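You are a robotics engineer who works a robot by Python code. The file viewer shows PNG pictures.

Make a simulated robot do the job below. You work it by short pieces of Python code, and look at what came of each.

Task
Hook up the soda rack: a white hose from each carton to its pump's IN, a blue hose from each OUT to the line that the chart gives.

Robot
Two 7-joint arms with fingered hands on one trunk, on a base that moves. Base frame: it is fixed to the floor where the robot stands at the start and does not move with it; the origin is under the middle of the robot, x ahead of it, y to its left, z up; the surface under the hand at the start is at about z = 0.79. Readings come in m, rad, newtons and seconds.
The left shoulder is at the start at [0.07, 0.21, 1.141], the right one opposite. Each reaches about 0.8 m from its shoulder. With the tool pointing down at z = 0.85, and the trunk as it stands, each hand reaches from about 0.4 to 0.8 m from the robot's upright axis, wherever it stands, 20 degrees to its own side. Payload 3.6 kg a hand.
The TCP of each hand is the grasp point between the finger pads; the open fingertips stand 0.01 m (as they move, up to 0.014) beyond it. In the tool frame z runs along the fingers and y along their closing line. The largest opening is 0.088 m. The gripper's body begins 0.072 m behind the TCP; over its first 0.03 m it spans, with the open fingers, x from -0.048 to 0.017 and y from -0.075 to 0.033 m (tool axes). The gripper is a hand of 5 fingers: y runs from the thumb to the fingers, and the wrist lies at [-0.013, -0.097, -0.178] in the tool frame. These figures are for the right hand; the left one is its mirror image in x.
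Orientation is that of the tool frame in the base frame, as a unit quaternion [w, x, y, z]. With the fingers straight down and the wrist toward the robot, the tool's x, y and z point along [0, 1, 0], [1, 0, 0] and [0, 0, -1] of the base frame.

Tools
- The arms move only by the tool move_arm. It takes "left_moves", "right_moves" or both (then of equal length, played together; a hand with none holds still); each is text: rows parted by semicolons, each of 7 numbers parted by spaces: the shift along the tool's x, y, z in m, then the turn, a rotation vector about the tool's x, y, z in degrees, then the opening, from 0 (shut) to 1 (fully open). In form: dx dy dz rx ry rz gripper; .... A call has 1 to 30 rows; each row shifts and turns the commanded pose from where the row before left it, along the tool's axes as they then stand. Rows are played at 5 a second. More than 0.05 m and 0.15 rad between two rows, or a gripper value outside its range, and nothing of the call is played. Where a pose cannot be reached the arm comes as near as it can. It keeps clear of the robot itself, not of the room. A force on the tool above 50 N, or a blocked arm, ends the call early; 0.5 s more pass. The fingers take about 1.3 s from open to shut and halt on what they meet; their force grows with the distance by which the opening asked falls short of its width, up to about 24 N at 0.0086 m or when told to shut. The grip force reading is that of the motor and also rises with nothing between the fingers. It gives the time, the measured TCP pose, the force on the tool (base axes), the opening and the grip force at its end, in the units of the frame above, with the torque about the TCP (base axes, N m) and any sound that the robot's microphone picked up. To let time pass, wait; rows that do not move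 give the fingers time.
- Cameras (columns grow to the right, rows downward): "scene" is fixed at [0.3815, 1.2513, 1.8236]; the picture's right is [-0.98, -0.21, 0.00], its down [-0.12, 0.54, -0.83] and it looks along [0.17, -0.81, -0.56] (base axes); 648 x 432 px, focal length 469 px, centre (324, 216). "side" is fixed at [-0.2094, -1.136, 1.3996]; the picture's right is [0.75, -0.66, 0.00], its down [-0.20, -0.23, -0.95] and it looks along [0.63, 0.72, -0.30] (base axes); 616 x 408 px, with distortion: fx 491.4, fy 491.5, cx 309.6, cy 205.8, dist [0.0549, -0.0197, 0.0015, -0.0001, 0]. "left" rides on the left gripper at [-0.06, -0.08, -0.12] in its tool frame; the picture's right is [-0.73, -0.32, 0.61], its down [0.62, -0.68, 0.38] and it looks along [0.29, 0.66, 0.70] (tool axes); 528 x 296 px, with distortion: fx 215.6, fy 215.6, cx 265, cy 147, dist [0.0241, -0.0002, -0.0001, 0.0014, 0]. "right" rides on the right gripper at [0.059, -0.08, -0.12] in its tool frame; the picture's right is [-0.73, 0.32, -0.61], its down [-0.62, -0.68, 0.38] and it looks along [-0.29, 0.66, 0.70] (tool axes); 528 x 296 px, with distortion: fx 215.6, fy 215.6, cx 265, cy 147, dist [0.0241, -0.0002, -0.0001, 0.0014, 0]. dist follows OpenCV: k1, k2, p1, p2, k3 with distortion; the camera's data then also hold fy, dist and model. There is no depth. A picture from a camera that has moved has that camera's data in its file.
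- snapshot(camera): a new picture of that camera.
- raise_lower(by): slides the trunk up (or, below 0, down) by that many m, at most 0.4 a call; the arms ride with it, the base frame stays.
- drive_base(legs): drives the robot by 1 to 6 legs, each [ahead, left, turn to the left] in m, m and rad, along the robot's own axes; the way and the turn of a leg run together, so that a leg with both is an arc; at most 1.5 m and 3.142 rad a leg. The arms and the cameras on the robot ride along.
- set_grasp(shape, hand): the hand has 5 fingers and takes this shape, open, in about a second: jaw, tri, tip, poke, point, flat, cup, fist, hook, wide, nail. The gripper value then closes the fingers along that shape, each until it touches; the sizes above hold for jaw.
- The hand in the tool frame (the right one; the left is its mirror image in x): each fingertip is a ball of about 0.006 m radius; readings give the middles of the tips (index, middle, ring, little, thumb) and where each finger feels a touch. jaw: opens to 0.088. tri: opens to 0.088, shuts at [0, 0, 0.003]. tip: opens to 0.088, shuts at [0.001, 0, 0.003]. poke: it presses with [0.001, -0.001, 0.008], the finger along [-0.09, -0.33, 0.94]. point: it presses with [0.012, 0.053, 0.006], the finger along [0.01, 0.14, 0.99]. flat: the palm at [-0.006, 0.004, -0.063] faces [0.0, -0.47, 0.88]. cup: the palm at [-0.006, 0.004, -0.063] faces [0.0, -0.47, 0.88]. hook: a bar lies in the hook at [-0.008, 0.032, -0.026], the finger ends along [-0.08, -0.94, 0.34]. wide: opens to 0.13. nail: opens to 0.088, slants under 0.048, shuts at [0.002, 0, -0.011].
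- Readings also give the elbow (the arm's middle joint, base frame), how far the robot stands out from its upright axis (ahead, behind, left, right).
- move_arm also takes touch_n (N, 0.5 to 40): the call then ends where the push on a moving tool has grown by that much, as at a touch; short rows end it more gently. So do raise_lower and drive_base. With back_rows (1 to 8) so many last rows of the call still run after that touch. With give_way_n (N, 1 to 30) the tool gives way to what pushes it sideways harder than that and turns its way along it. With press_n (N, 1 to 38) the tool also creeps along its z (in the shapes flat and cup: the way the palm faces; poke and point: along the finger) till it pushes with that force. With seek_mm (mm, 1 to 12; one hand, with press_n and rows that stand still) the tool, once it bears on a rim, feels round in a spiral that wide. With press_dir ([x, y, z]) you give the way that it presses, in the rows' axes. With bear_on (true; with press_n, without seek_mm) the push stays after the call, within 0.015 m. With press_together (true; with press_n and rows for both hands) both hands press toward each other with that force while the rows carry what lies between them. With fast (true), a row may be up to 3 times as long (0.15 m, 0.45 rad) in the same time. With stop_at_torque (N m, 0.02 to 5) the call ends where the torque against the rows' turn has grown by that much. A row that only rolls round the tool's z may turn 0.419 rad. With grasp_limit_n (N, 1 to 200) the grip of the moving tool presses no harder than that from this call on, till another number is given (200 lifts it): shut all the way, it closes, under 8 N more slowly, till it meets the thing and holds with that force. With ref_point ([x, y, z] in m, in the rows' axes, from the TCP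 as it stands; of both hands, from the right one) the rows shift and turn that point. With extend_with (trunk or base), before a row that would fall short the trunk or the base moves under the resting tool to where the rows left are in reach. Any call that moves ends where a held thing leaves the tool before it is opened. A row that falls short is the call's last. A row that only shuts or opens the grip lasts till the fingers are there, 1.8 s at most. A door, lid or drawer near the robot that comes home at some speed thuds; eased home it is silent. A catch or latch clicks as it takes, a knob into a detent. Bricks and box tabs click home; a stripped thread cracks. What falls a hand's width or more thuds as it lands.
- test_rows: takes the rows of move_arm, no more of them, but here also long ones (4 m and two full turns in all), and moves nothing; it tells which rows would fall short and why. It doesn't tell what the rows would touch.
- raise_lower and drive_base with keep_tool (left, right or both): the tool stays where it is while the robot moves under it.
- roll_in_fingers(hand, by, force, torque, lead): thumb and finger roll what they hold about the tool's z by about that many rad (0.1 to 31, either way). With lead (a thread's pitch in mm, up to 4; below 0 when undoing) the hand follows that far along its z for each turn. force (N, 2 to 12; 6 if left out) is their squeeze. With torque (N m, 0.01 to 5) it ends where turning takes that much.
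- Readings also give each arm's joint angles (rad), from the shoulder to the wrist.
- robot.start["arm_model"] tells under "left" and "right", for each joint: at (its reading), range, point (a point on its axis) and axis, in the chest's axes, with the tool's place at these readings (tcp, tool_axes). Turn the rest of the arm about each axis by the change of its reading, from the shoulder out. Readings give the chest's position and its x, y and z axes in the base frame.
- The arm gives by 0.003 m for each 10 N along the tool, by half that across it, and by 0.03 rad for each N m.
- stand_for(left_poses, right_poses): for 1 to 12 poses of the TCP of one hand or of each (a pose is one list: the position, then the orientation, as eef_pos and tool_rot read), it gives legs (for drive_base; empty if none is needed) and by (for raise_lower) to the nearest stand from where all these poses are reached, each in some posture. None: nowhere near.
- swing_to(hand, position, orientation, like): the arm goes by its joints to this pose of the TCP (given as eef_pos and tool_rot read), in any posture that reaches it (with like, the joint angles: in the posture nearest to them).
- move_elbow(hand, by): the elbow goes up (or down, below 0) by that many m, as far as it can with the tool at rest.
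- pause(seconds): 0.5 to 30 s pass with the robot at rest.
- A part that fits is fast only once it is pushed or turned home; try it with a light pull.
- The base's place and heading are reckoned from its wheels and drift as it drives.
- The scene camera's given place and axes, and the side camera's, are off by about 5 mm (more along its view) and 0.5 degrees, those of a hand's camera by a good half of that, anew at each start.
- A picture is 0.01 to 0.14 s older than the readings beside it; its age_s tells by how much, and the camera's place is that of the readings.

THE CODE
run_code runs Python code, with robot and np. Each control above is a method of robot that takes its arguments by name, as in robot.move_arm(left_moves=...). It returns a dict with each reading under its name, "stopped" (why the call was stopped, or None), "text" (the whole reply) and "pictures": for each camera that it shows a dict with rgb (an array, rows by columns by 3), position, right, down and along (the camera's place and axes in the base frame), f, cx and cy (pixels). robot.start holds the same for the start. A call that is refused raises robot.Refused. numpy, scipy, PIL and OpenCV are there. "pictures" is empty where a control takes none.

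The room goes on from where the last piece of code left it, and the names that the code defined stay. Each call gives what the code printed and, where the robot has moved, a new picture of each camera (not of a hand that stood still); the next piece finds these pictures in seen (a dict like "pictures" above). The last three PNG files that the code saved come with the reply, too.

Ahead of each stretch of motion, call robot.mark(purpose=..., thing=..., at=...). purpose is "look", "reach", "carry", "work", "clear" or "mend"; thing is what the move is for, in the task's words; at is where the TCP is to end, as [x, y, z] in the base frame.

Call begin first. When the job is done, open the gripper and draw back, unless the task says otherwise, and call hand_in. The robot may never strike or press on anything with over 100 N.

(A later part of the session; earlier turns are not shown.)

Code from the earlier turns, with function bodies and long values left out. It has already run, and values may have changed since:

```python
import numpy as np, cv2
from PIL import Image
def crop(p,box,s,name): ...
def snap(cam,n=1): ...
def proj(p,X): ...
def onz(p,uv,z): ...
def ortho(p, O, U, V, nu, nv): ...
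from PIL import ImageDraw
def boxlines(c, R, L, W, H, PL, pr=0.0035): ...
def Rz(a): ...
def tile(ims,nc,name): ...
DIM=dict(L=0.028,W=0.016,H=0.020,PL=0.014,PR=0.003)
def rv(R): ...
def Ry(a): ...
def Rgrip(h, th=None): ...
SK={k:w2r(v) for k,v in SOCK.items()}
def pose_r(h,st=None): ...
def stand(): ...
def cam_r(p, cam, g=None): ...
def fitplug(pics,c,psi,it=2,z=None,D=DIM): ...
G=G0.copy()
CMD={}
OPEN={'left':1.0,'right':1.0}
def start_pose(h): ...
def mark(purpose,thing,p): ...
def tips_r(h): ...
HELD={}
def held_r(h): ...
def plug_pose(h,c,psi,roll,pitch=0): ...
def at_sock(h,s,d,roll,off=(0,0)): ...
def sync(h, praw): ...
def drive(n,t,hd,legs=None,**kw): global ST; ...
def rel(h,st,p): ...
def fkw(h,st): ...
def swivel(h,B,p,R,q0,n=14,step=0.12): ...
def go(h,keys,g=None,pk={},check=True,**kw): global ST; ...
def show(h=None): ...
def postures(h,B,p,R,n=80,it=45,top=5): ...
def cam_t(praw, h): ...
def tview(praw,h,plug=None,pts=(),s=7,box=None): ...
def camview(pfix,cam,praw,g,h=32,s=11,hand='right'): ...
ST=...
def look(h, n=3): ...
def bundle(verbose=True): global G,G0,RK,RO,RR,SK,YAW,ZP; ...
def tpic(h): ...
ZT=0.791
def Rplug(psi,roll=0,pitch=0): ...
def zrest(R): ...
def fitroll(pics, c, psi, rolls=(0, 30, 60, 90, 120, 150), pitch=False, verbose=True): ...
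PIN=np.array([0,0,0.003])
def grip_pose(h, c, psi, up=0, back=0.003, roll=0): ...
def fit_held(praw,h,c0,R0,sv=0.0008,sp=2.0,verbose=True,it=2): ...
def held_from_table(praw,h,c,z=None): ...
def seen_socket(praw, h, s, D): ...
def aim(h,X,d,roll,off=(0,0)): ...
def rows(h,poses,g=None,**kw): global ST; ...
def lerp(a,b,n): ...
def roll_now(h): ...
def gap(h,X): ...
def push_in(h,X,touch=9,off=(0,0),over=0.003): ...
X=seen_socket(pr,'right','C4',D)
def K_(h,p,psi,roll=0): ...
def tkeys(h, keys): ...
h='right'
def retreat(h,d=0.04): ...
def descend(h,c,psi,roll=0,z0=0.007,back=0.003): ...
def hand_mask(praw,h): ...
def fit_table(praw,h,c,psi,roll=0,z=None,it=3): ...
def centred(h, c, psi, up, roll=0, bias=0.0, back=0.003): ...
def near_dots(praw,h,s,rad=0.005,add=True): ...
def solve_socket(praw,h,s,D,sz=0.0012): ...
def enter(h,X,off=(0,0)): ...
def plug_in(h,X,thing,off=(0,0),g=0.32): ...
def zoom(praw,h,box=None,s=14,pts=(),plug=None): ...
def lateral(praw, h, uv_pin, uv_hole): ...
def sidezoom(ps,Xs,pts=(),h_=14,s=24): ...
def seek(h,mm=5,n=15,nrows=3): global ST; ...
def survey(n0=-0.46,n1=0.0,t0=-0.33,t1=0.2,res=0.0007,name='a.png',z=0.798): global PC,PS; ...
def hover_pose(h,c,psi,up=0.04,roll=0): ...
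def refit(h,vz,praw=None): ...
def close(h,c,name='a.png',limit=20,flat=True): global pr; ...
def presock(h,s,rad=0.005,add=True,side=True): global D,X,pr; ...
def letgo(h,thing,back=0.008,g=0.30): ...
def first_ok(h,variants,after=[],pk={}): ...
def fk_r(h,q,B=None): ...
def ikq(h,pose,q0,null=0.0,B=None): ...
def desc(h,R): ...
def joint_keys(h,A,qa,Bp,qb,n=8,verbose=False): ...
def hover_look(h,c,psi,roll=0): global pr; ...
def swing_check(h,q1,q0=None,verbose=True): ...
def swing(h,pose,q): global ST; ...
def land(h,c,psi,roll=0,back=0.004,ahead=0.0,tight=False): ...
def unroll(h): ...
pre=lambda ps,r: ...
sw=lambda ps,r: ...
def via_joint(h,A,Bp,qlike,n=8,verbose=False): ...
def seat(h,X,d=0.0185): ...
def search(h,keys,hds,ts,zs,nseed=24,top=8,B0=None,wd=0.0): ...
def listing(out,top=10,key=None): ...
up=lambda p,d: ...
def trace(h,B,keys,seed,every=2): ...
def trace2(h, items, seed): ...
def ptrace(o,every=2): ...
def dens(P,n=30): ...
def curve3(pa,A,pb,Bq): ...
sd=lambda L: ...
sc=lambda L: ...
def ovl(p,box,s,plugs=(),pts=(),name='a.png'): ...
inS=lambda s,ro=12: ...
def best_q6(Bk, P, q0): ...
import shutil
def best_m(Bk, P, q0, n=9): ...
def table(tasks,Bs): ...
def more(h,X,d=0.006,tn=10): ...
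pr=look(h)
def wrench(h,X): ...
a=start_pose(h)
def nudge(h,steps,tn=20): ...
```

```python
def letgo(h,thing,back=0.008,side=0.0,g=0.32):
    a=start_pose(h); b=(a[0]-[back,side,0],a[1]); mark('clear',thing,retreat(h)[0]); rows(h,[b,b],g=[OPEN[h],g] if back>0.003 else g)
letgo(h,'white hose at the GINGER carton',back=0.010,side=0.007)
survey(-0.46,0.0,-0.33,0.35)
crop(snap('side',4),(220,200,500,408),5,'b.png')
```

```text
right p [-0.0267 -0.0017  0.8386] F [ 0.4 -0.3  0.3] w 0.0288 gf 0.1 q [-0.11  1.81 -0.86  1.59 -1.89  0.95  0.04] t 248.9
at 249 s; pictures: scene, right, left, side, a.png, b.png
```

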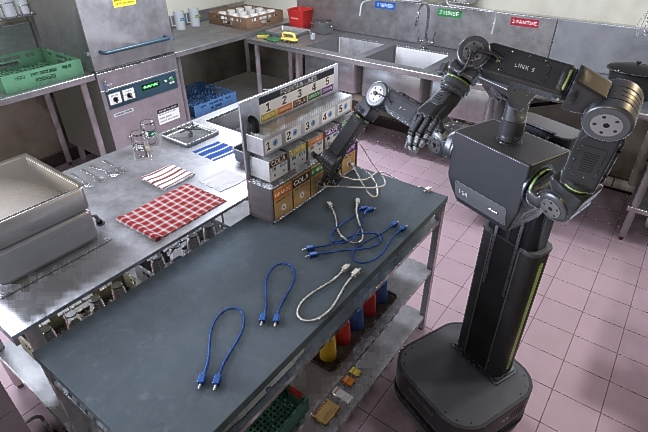

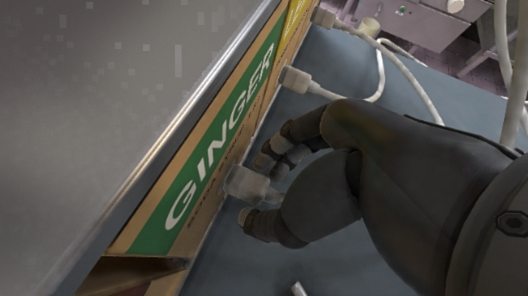

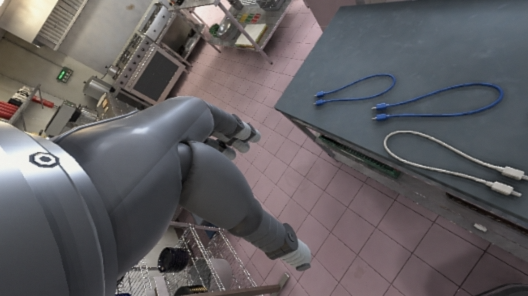

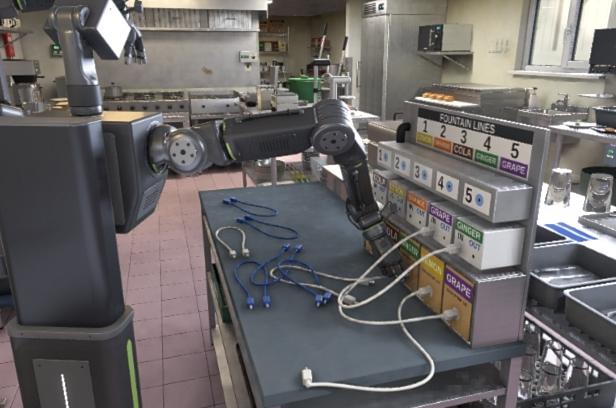

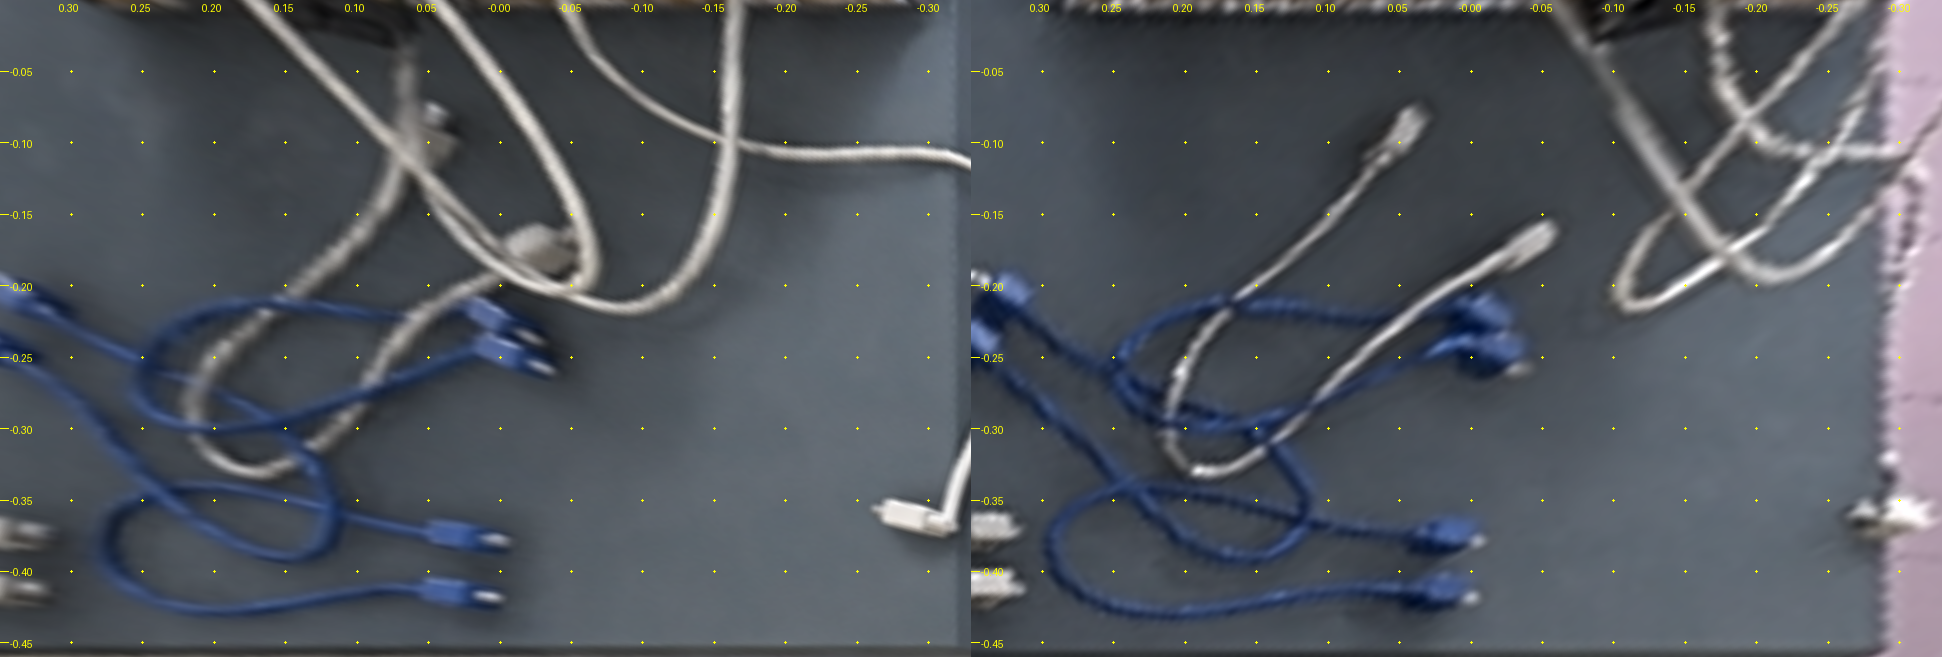

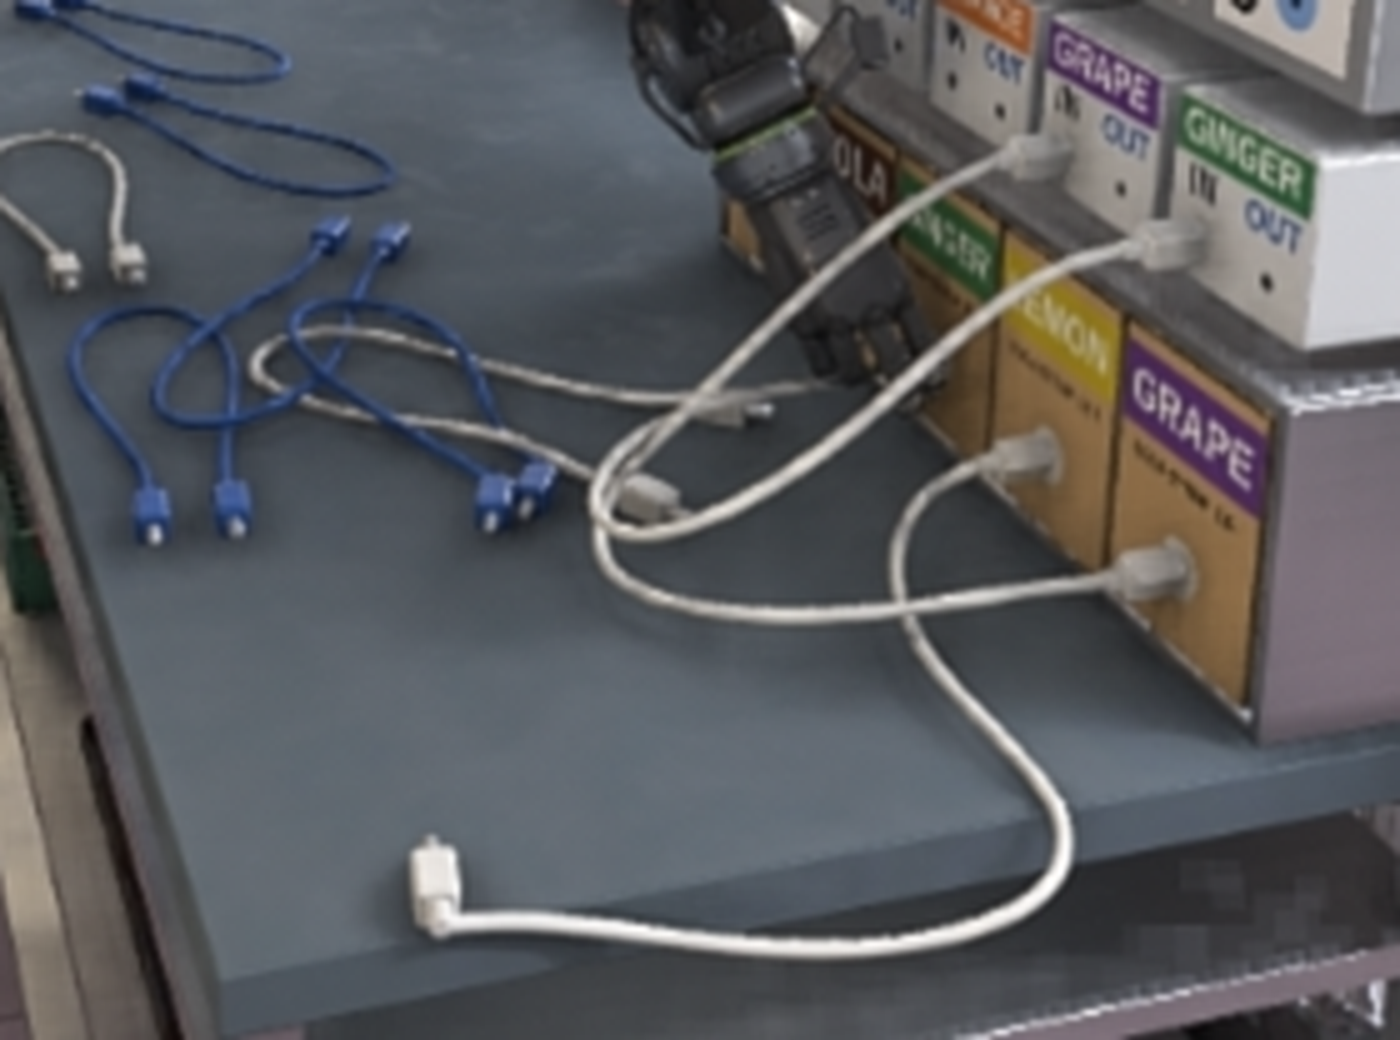

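```python
PS=cam_r(snap('side',10),'side'); PC=cam_r(snap('scene',10),'scene')
cb,psb,e=fitplug([PS,PC],np.array([-0.246,-0.003,0.798]),245); ca,psa,e2=fitplug([PS,PC],np.array([-0.218,0.004,0.798]),242); print(cb,psb,e,ca,psa,e2)
cw,psw,e=fitplug([PC],np.array([-0.172,-0.035,0.798]),295); print(cw,psw)
pl=[(cb,Rplug(psb)),(ca,Rplug(psa)),(cw,Rplug(psw))]
tile([ovl(PS,(300,278,350,318),18,pl,name=None),ovl(PC,(345,190,390,225),20,pl,name=None)],2,'a.png')
print(Rplug(psb).T@(ca-cb))
```

```text
[-0.2476 -0.0113  0.7982] 243.52583872409784 16.049152517832617 [-0.2199 -0.      0.7982] 230.0165915129611 28.206149333672315
[-0.1744 -0.032   0.7982] 297.1191609417278
[-0.0225  0.0198  0.    ]
at 249 s; pictures: a.png
```

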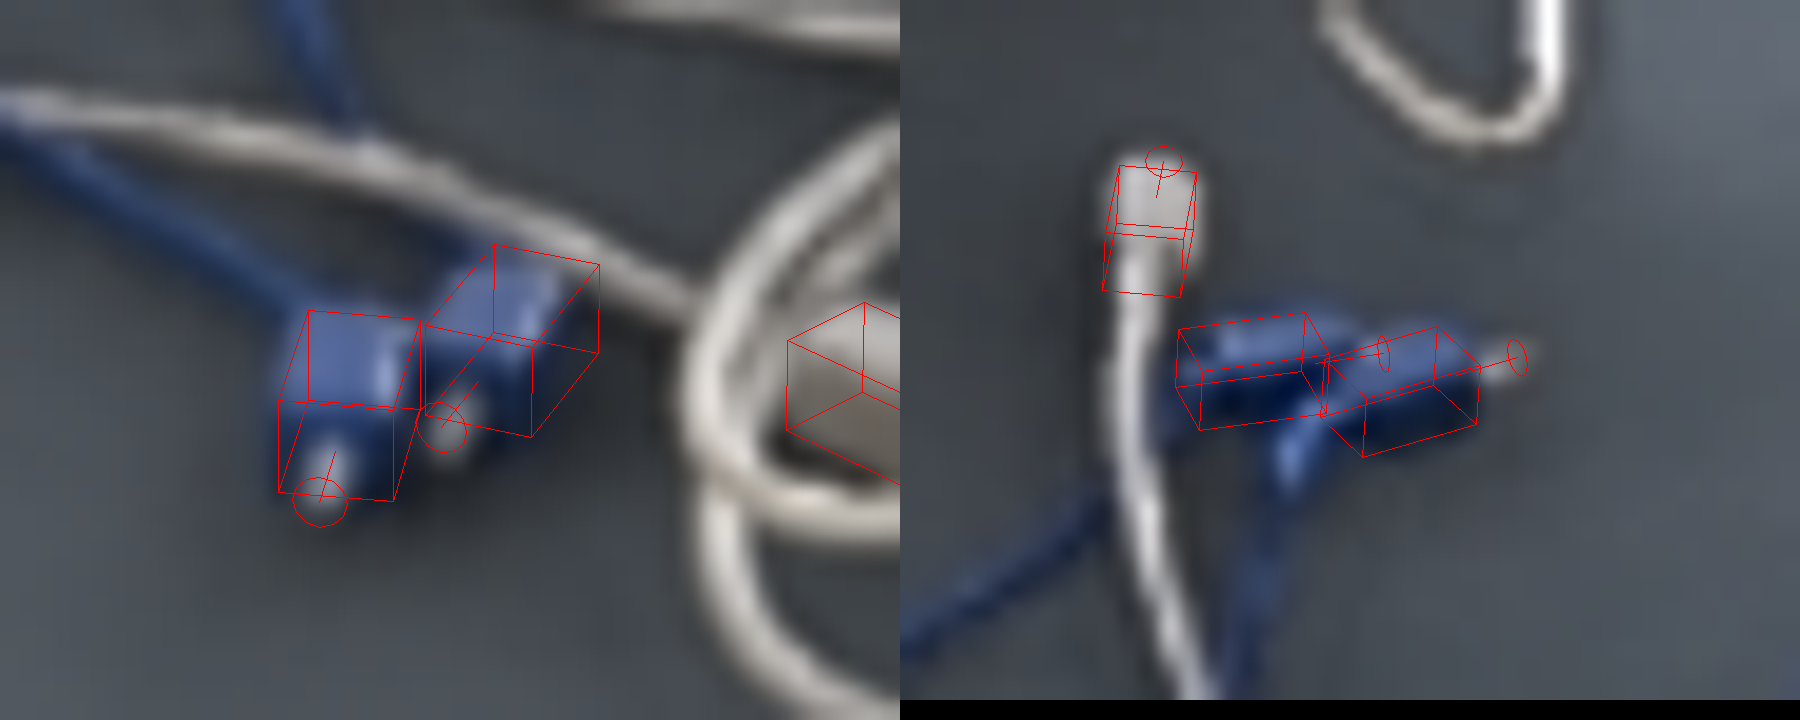

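```python
hp=hover_pose(h,cb,243,0.04)
mark('reach','plug of the blue hose for GRAPE pump OUT',hp[0])
keys=[retreat(h,0.04),K_(h,[-0.14,0.03,0.92],325,12),K_(h,[-0.22,0.02,0.90],270,10),hover_pose(h,cb,245,0.07),hp]
ok=go(h,keys,g=0.31)
if ok:
    c,psi=hover_look(h,cb,psb); ca,psa=fit_table(pr,h,ca,psa); pt,R=pose_r(h)
    ovl(cam_r(pr,h),(190,140,340,260),8,[(c,Rplug(psi)),(ca,Rplug(psa))],name='b.png')
```

```text
go 18 rows; off mm [ 2.1 -1.7 -1.1] deg [0.11 0.01 0.5 ]
right p [-0.2287 -0.0168  0.8399] F [-0.3 -0.5  0.2] w 0.0287 gf 0.1 q [-0.17  1.82 -0.96  1.53 -0.52  1.21  0.98] t 253.0
table fit shift mm [ 4.   0.7 -0.2] psi 241.6 e 25.9
[-0.2437 -0.0106  0.798 ] 241.6 [ 20.1  19.8 -21.6]
table fit shift mm [-7.3 -3.3 -0.2] psi 234.2 e 24.2
at 253 s; pictures: scene, right, side, a.png, b.png
```

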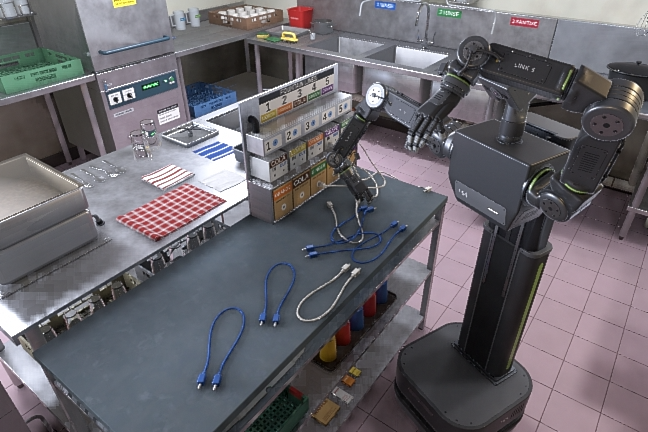

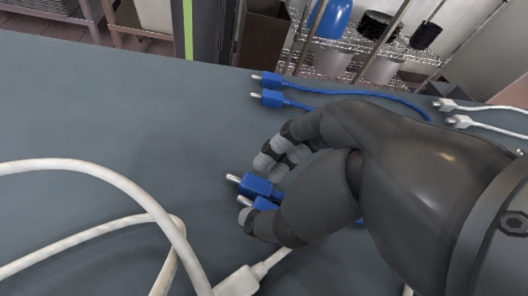

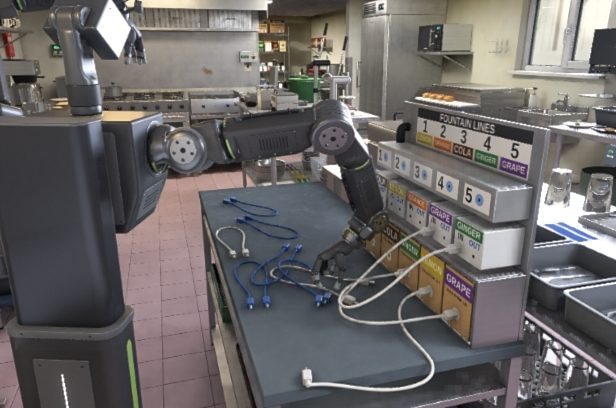

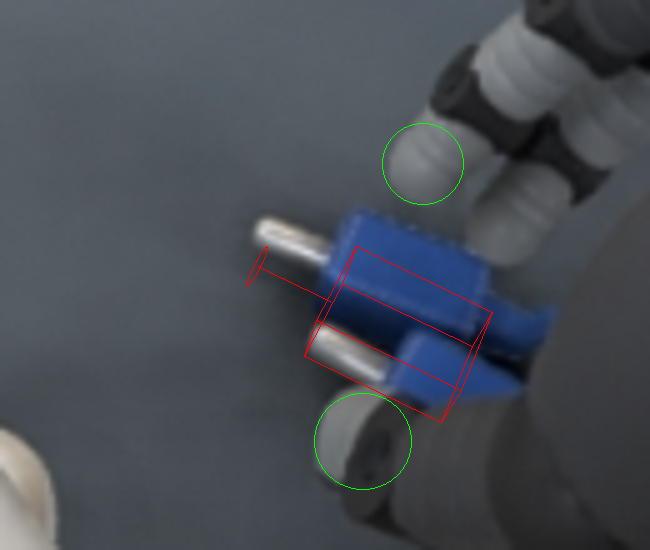

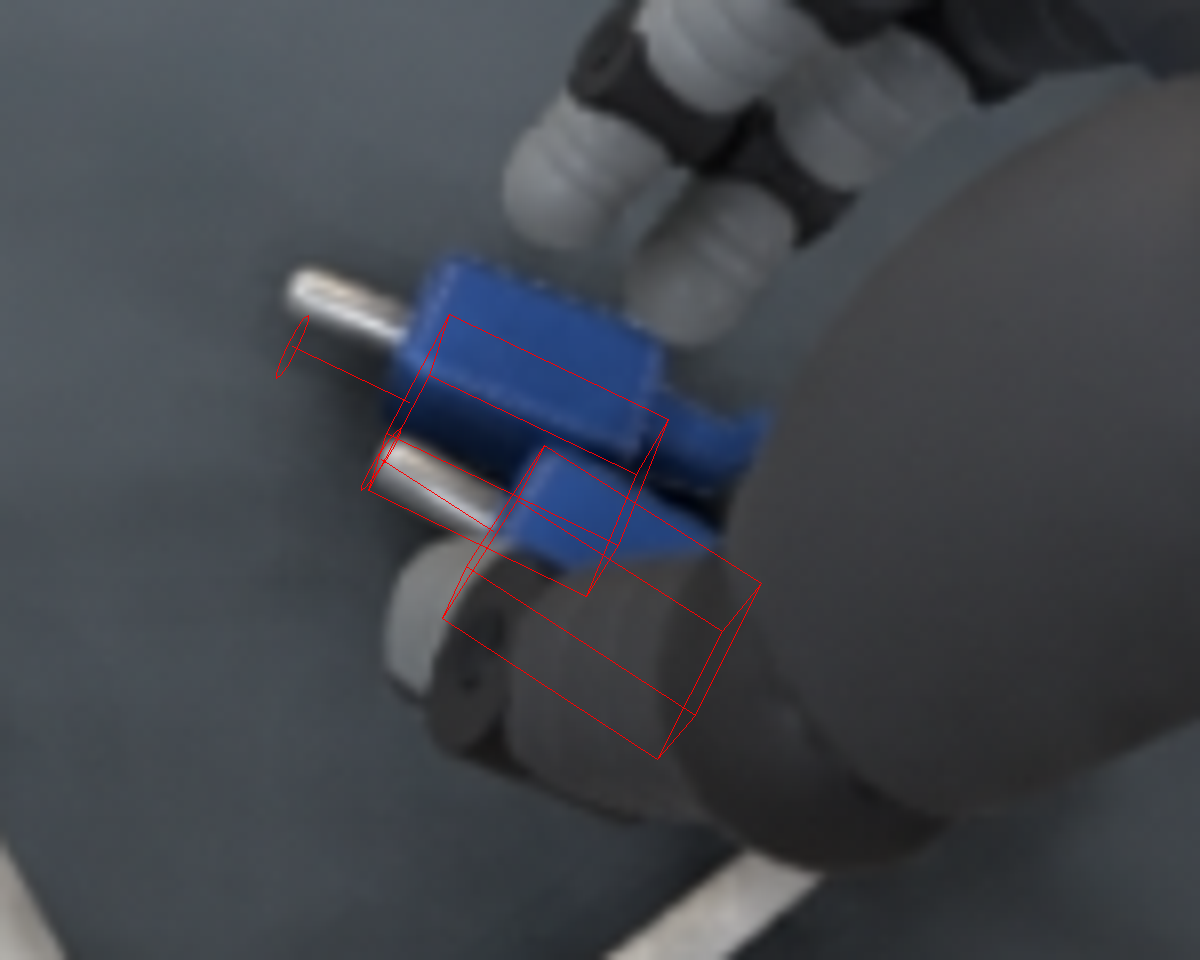

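```python
pr=look(h,8); p=cam_r(pr,h)
uv=lambda L,o=(190,140),s=8:np.array([(o[0]+(x+0.5)/s-0.5,o[1]+(y+0.5)/s-0.5) for x,y in L])
top=onz(p,uv([(455,255),(395,355),(630,458),(672,350)]),0.805); print(top.round(4), top.mean(0), np.linalg.norm(top[0]-top[1]),np.linalg.norm(top[1]-top[2]))
print('pin b',onz(p,uv([(290,290),(395,335)]),0.798).round(4)); print('pin a',onz(p,uv([(380,458),(490,515)]),0.798).round(4))
im=p['rgb'].astype(float); g_=np.clip(255*(im/255)**0.6,0,255).astype(np.uint8); Image.fromarray(g_).crop((218,165,290,215)).resize((72*20,50*20),Image.BICUBIC).save('a.png')
# holes, flat view from the side camera
PS=cam_r(snap('side',16),'side'); res=0.0002; ims=[]
for k in ['I3','O3','O4','O5','L4','L5','C1']:
    ims.append(Image.fromarray(ortho(PS,SK[k]+[0,0.02,0.02],[0,-res,0],[0,0,-res],200,200).astype(np.uint8)))
tile(ims,7,'b.png')
```

```text
[[-0.2647 -0.0173  0.805 ]
 [-0.2521 -0.0248  0.805 ]
 [-0.2399 -0.0002  0.805 ]
 [-0.2529  0.0066  0.805 ]] [-0.2524 -0.0089  0.805 ] 0.01468454427864722 0.027423195785704815
pin b [[-0.264  -0.035   0.798 ]
 [-0.2584 -0.0234  0.798 ]]
pin a [[-0.2435 -0.0257  0.798 ]
 [-0.2369 -0.0143  0.798 ]]
at 253 s; pictures: a.png, b.png
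```

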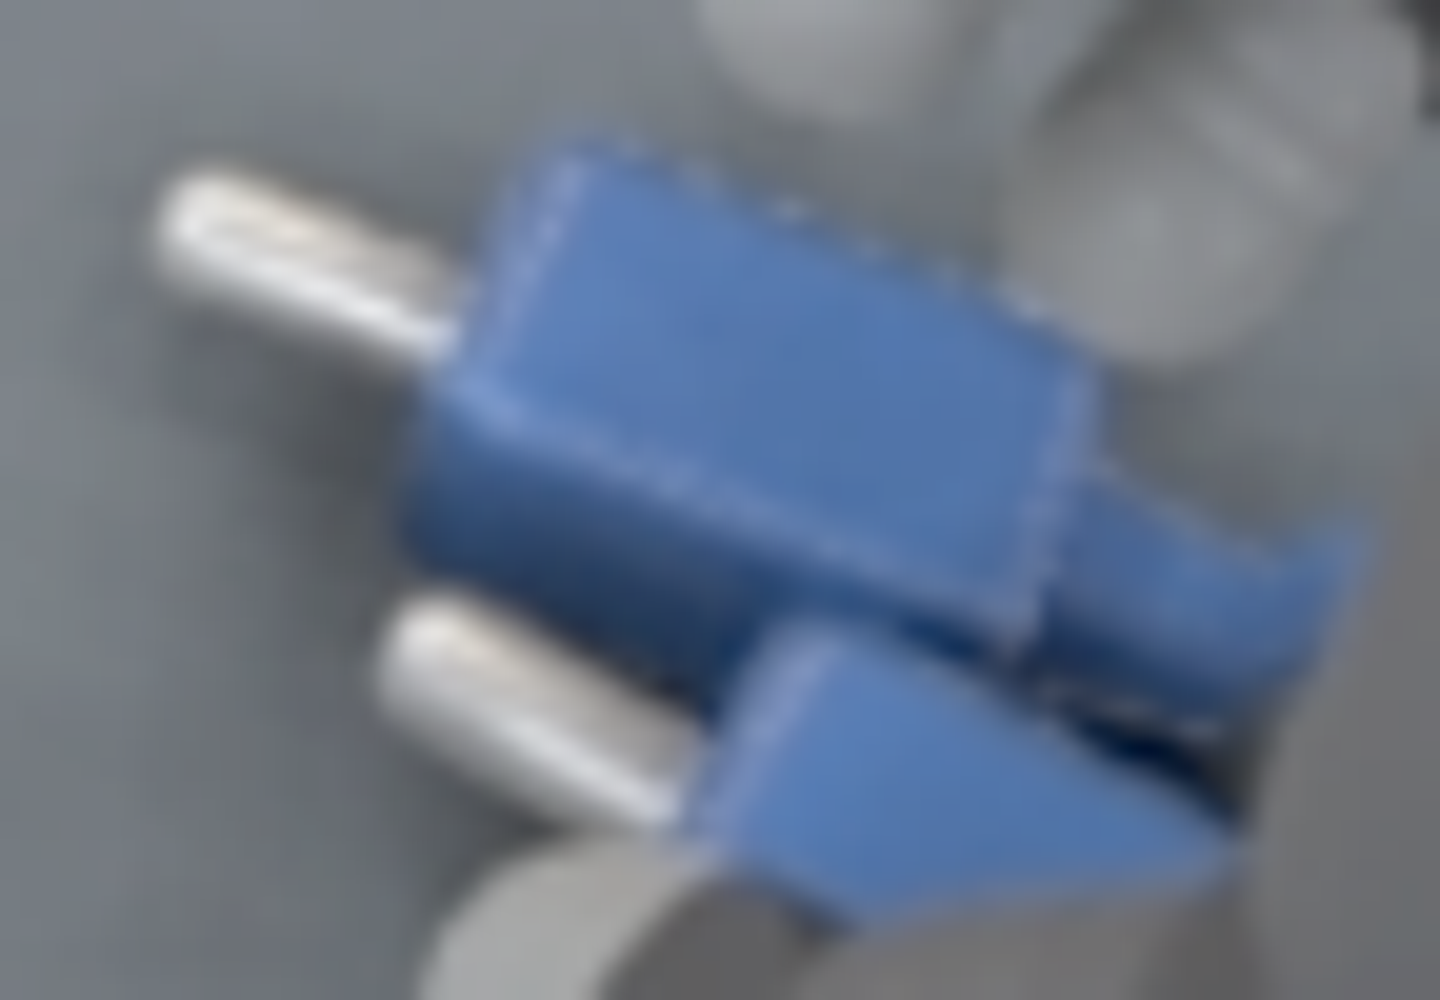

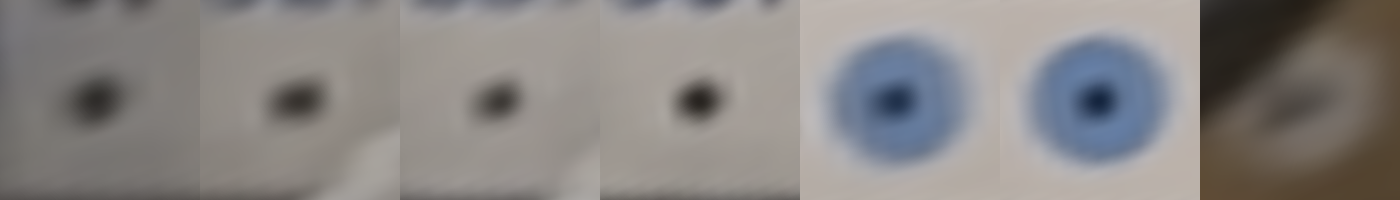

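```python
DIM['PR']=0.0029
c=np.array([-0.2524,-0.009,0.798]); psi=243.5
ft=np.array(ST[h+'_fingertips']); ym=(min(ft[0,1],ft[1,1])+ft[4,1])/2; half=ym-ft[4,1]; print(half)
def at_thumb(x,y,up): return centred(h,c,psi,up,0,bias=-(half-y),back=-x)
# check the sign: thumb's place in the plug's axes
P=at_thumb(0.021,0.0125,0.002); print(Rplug(psi).T@(P[0]+P[1]@ft[4]-c))
```

```text
0.020700000000000003
[0.021  0.0125 0.003 ]
at 253 s; pictures: none, as the robot has not moved
```

```python
a=start_pose(h); m=at_thumb(0.0215,0.0125,0.016); e=at_thumb(0.0215,0.0125,-0.002)
rows(h,lerp(a,m,6)+lerp(m,e,5),touch_n=3.0); z=tips_r(h)[[0,1,4],2]-ZT; print(z)
if z.min()<0.0095:
    a=start_pose(h); up_=a[0][2]-at_thumb(0,0.015,0)[0][2]+0.001; print(up_)
    ks=[at_thumb(0.0185,0.0138,up_),at_thumb(0.014,0.0155,up_),at_thumb(0.009,0.016,up_),at_thumb(0.003,0.0165,up_),at_thumb(-0.003,0.017,up_)]
    rows(h,ks,touch_n=6)
pr=look(h); pt,R=pose_r(h); tview(pr,h,(R.T@(c-pt),R.T@Rplug(psi)),s=6).save('a.png')
```

```text
right p [-0.2678 -0.0232  0.8038] F [0.5 0.3 2.1] w 0.0279 gf 0.1 q [-0.2   1.77 -1.    1.62 -0.55  1.06  0.99] t 256.5
   tips [[8.1, 20.1, 3.8], [0.0, -19.2, 1.8]] touch [[-12.0, 18.8, 9.8]]
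  EXTRA: ["stopped in row 11 (right hand): the force on the tool changed by as much as was asked; the commanded pose now lies on the row's line, as far along as the tool got"]
[0.0128 0.0074 0.0111]
0.004081076638890012
right p [-0.2532 -0.0037  0.8048] F [ 0.2 -0.4  0.4] w 0.0273 gf 0.0 q [-0.19  1.73 -0.92  1.57 -0.61  1.13  1.06] t 258.1
at 258 s; pictures: scene, right, side, a.png
```

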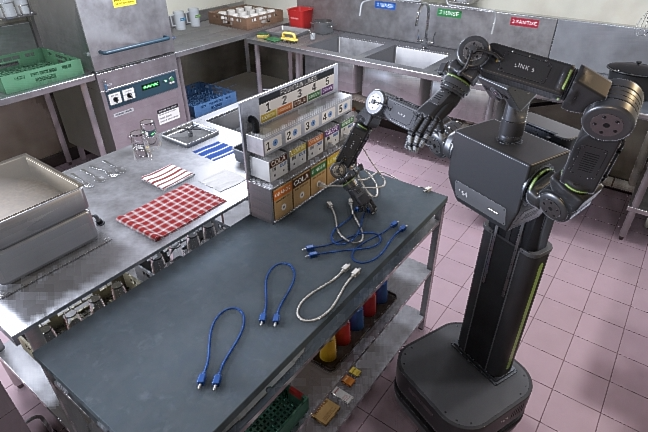

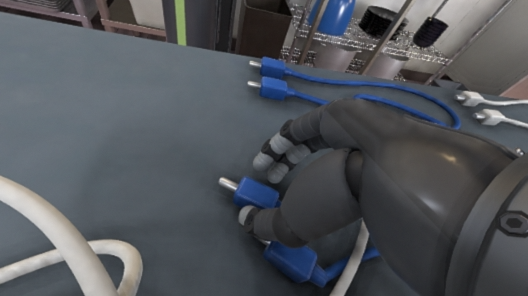

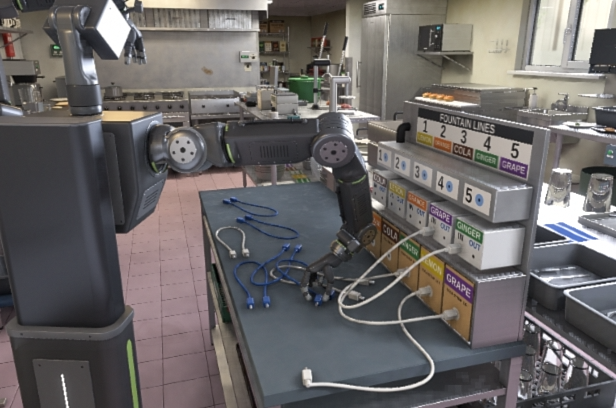

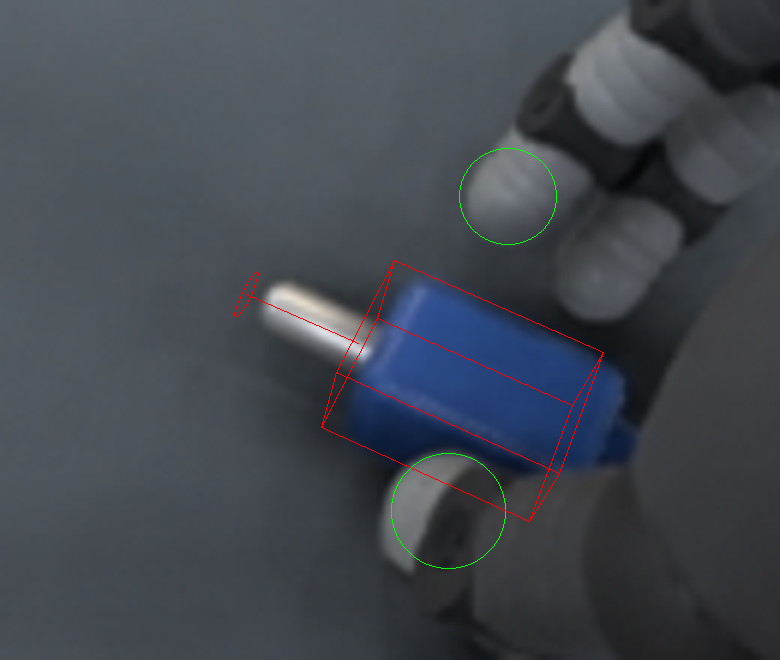

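```python
c,psi=hover_look(h,c-Rplug(psi)[:,0]*0.0025,psi); shutil.copy('a.png','b.png')
a=start_pose(h); e=centred(h,c,psi,0,0,bias=-0.0015,back=0.003); e=(np.r_[e[0][:2],a[0][2]-0.001],e[1]); print((e[0]-a[0]).round(4))
rows(h,[e]); print(close(h,c))
```

```text
table fit shift mm [ 0.9 -0.4  0. ] psi 239.5 e 15.0
[-0.2504 -0.0071  0.798 ] 239.5 [ 20.1  19.4 -19.2]
[ 0.0037  0.0008 -0.001 ]
right p [-0.2485 -0.0028  0.8037] F [-0.2  0.4  0.3] w 0.0273 gf 0.0 q [-0.18  1.73 -0.94  1.54 -0.54  1.11  1.06] t 258.8
   tips [[8.1, 20.1, 3.8], [0.0, -19.2, 1.8]] touch [[-4.7, -23.6, 2.3]]
right p [-0.2481 -0.003   0.8032] F [-0.2  0.7  1.5] w 0.0083 gf 20.1 q [-0.18  1.73 -0.94  1.54 -0.54  1.11  1.06] t 260.5
   tips [[9.4, 11.1, 4.0], [0.2, -13.1, 3.4]] touch [[9.4, 8.3, 3.7], [-7.8, 8.2, 4.4], [0.4, -8.8, 3.6]]
from table [ 3.4  1.  -0.9]
held: centre [ 3.5  1.1 -1. ] tip [31.   1.8 -1. ] roll/pitch/yaw [-6.7  0.   1.5] change [ 0.   0.1 -0.  -6.7  0.   1.5] e 17.3
True
at 261 s; pictures: scene, right, side, b.png, a.png
```

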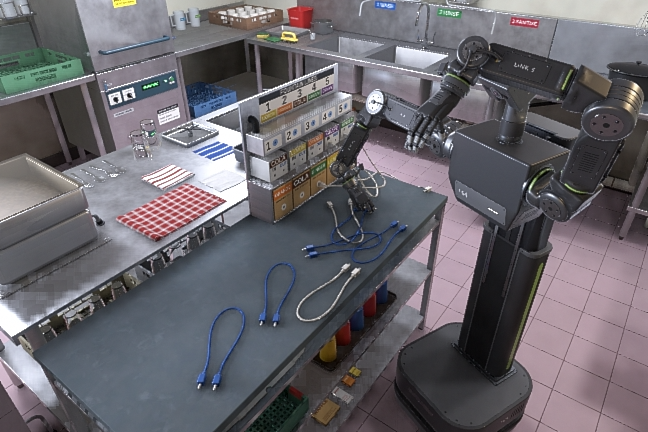

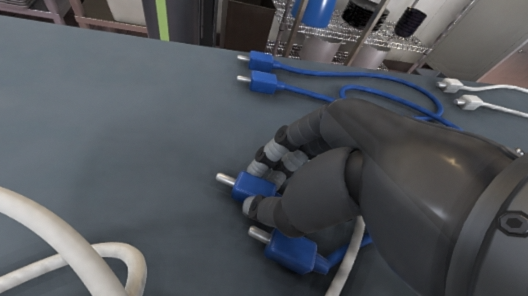

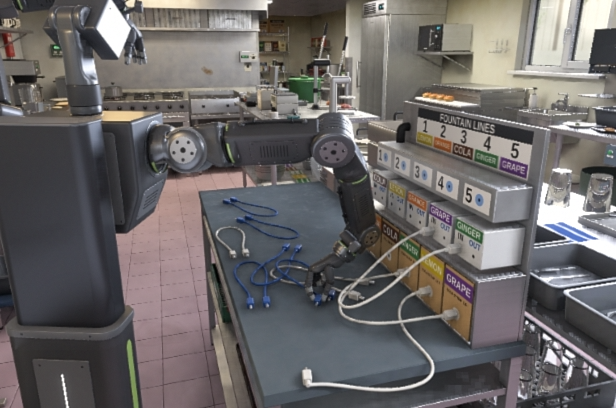

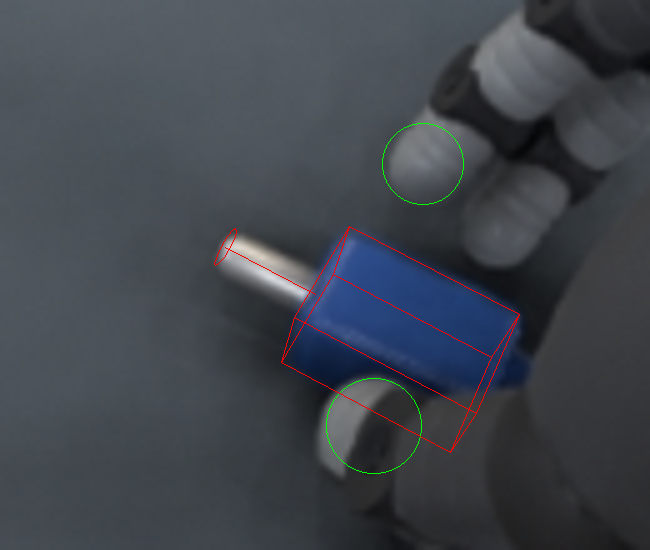

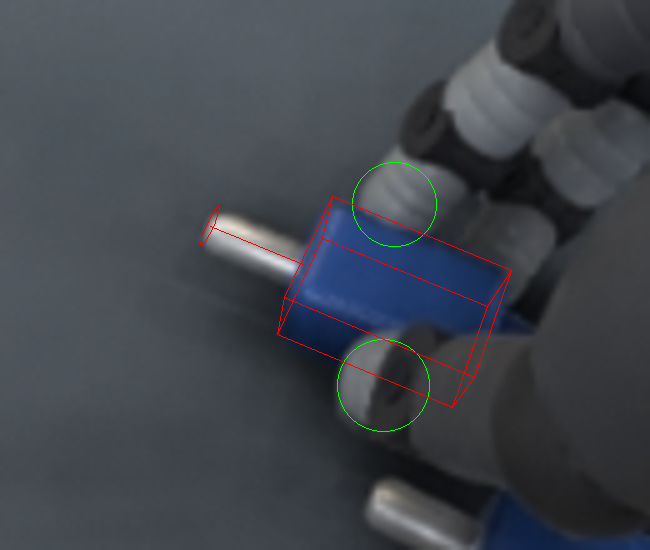

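```python
def trunk(by,**kw):
    global ST
    ST=robot.raise_lower(by=by,**kw); CMD.clear(); show(h); print(stand().round(3))
unroll(h)
mark('carry','blue hose plug to GRAPE pump OUT',at_sock(h,'O4',0.028,12)[0])
trunk(0.06)
keys=[plug_pose(h,[-0.275,-0.04,0.95],265,12),plug_pose(h,[-0.22,-0.11,1.02],320,12),plug_pose(h,[-0.10,-0.137,1.0],360,12),at_sock(h,'O4',0.028,12)]
ok=go(h,keys)
if ok: pr=look(h); refit(h,-0.001); unroll(h); presock(h,'O4')
```

```text
right p [-0.2484 -0.0044  0.8627] F [ 0.2 -0.6 -0.6] w 0.0091 gf 14.4 q [-0.18  1.73 -0.94  1.54 -0.54  1.12  1.06] t 261.9
   tips [[6.7, 11.0, 4.0], [0.2, -13.1, 3.4]] touch [[6.2, 8.2, 4.0], [-6.3, 7.7, 3.2], [0.3, -9.9, 3.3]]
[-0.755  0.037  1.191  1.252]
go 19 rows; off mm [-0.3 -0.8 -0.2] deg [-0.32  0.    0.03]
right p [-0.0334 -0.1398  0.9865] F [-0.5  0.1 -0.6] w 0.0096 gf 14.2 q [-0.25  2.21 -1.31  1.72 -1.53  0.34 -0.13] t 267.0
   tips [[6.8, 12.1, 3.7], [0.9, -13.2, 2.9]] touch [[7.1, 7.9, 4.0], [-7.3, 8.0, 2.8], [1.0, -8.8, 2.4]]
held: centre [ 2.8  0.4 -1. ] tip [30.3 -1.2 -1.1] roll/pitch/yaw [ 8.   0.  -3.3] change [-0.7 -0.7  0.   8.   0.  -3.3] e 15.9
{'O4': ([-1.8, -5.0], 0.3)}
no holes seen
body front - socket mm [-28.4  -1.7  -0.8] axis [ 0.997 -0.08  -0.019]
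at 267 s; pictures: scene, right, left, side, a.png
```

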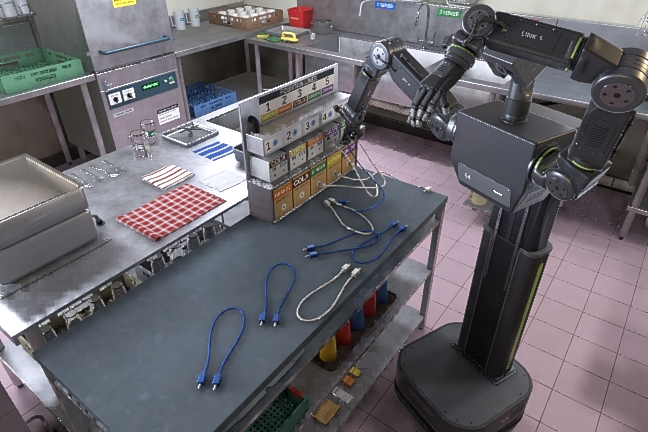

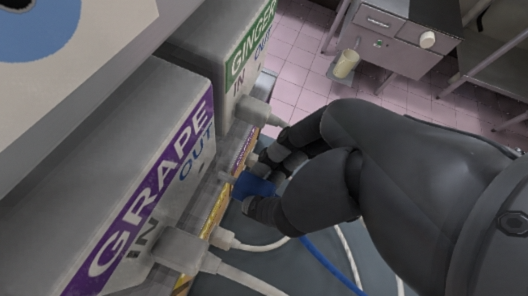

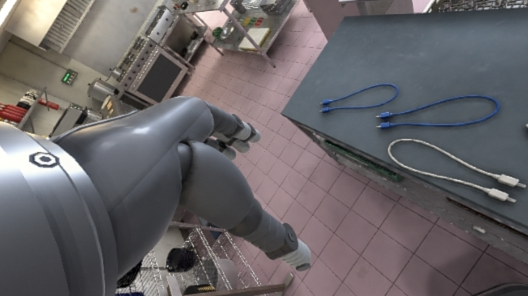

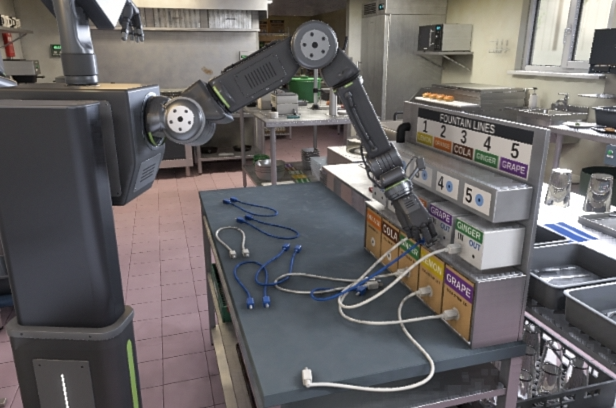

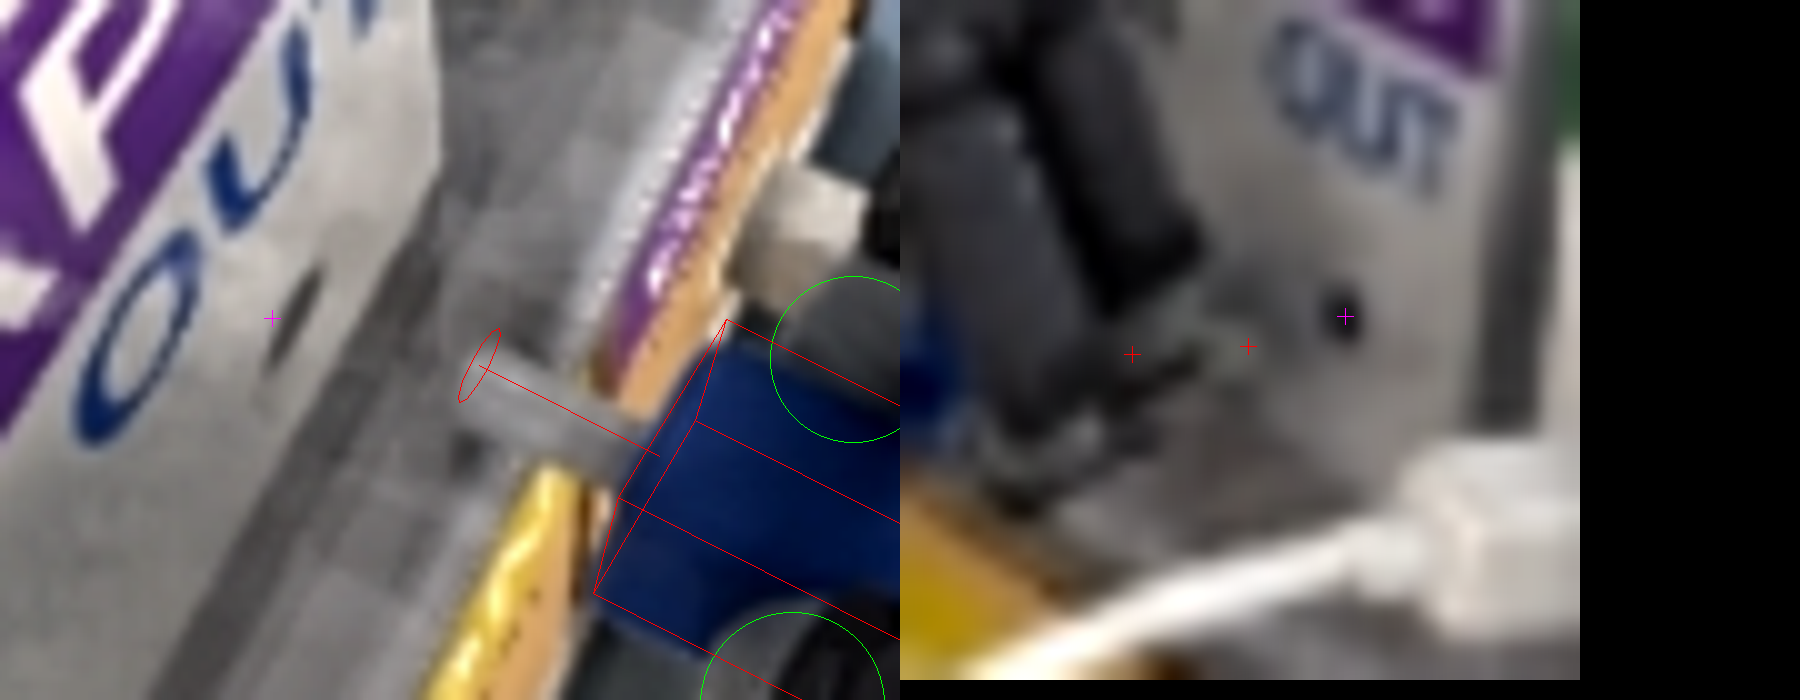

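```python
DIM['PR']=0.003
def set_held(h,l,yaw,pitch=0):
    N=Rgrip(h).T; HELD[h]=(PIN+N@np.array(l)*0.001,N@Rz(np.radians(yaw))@Ry(np.radians(pitch)))
def held_l(h):
    N=Rgrip(h).T; c_,R_=HELD[h]; return (N.T@(c_-PIN)*1000).round(1),np.degrees(rv(N.T@R_)).round(1)
def pinview(praw,h,pts=(),box=None,s=18,gam=0.8,name='a.png'):
    box=box or ((190,152,262,204) if h=='right' else (268,152,340,204))
    p=cam_t(praw,h); im=p['rgb'][box[1]:box[3],box[0]:box[2]].astype(float); im=np.clip((im-im.min())/(np.percentile(im,99.5)-im.min()),0,1)**gam
    i=Image.fromarray((im*255).astype(np.uint8)).resize(((box[2]-box[0])*s,(box[3]-box[1])*s),Image.BICUBIC); d=ImageDraw.Draw(i); o=np.array(box[:2]); T=lambda X_:(proj(p,X_)-o+0.5)*s-0.5
    c_,R_=HELD[h]; vd=c_-p['position']; sd_=np.cross(R_[:,0],vd); sd_/=np.linalg.norm(sd_); f=c_+R_[:,0]*DIM['L']/2; t_=f+R_[:,0]*DIM['PL']
    for k in (-1,1):
        u=T([f+k*sd_*DIM['PR'],t_+k*sd_*DIM['PR']])
        for w in np.linspace(0,1,7): x,y=u[0]+(u[1]-u[0])*w; d.ellipse([x-2,y-2,x+2,y+2],fill=(255,0,0))
    for a,b in boxlines(c_,R_,DIM['L'],DIM['W'],DIM['H'],DIM['PL'],DIM['PR'])[:12]:
        u=T([a,b]); d.line([tuple(u[0]),tuple(u[1])],fill=(255,120,0))
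    pt,R=pose_r(h)
    for X_ in pts:
        ring=np.array([R.T@(X_+np.array([0,np.cos(w),np.sin(w)])*(DIM['PR']+0.001)-pt) for w in np.linspace(0,6.283,12,endpoint=False)])
        for x,y in T(ring): d.ellipse([x-2,y-2,x+2,y+2],fill=(255,0,255))
    if name: i.save(name)
    return i
pr=look(h,10); set_held(h,[3.2,1.1,-1.0],-1.0)
X=onz(cam_r(pr,h),[[172+29.7-0.5,136+31.8-0.5]],SK['O4'][2])[0]; print((X-SK['O4'])*1000)
pinview(pr,h,[X]); gap(h,X)
```

```text
[-1.4022 -0.6932  0.    ]
body front - socket mm [-26.5   0.1  -0.5] axis [ 0.999 -0.042 -0.007]
at 267 s; pictures: a.png
```

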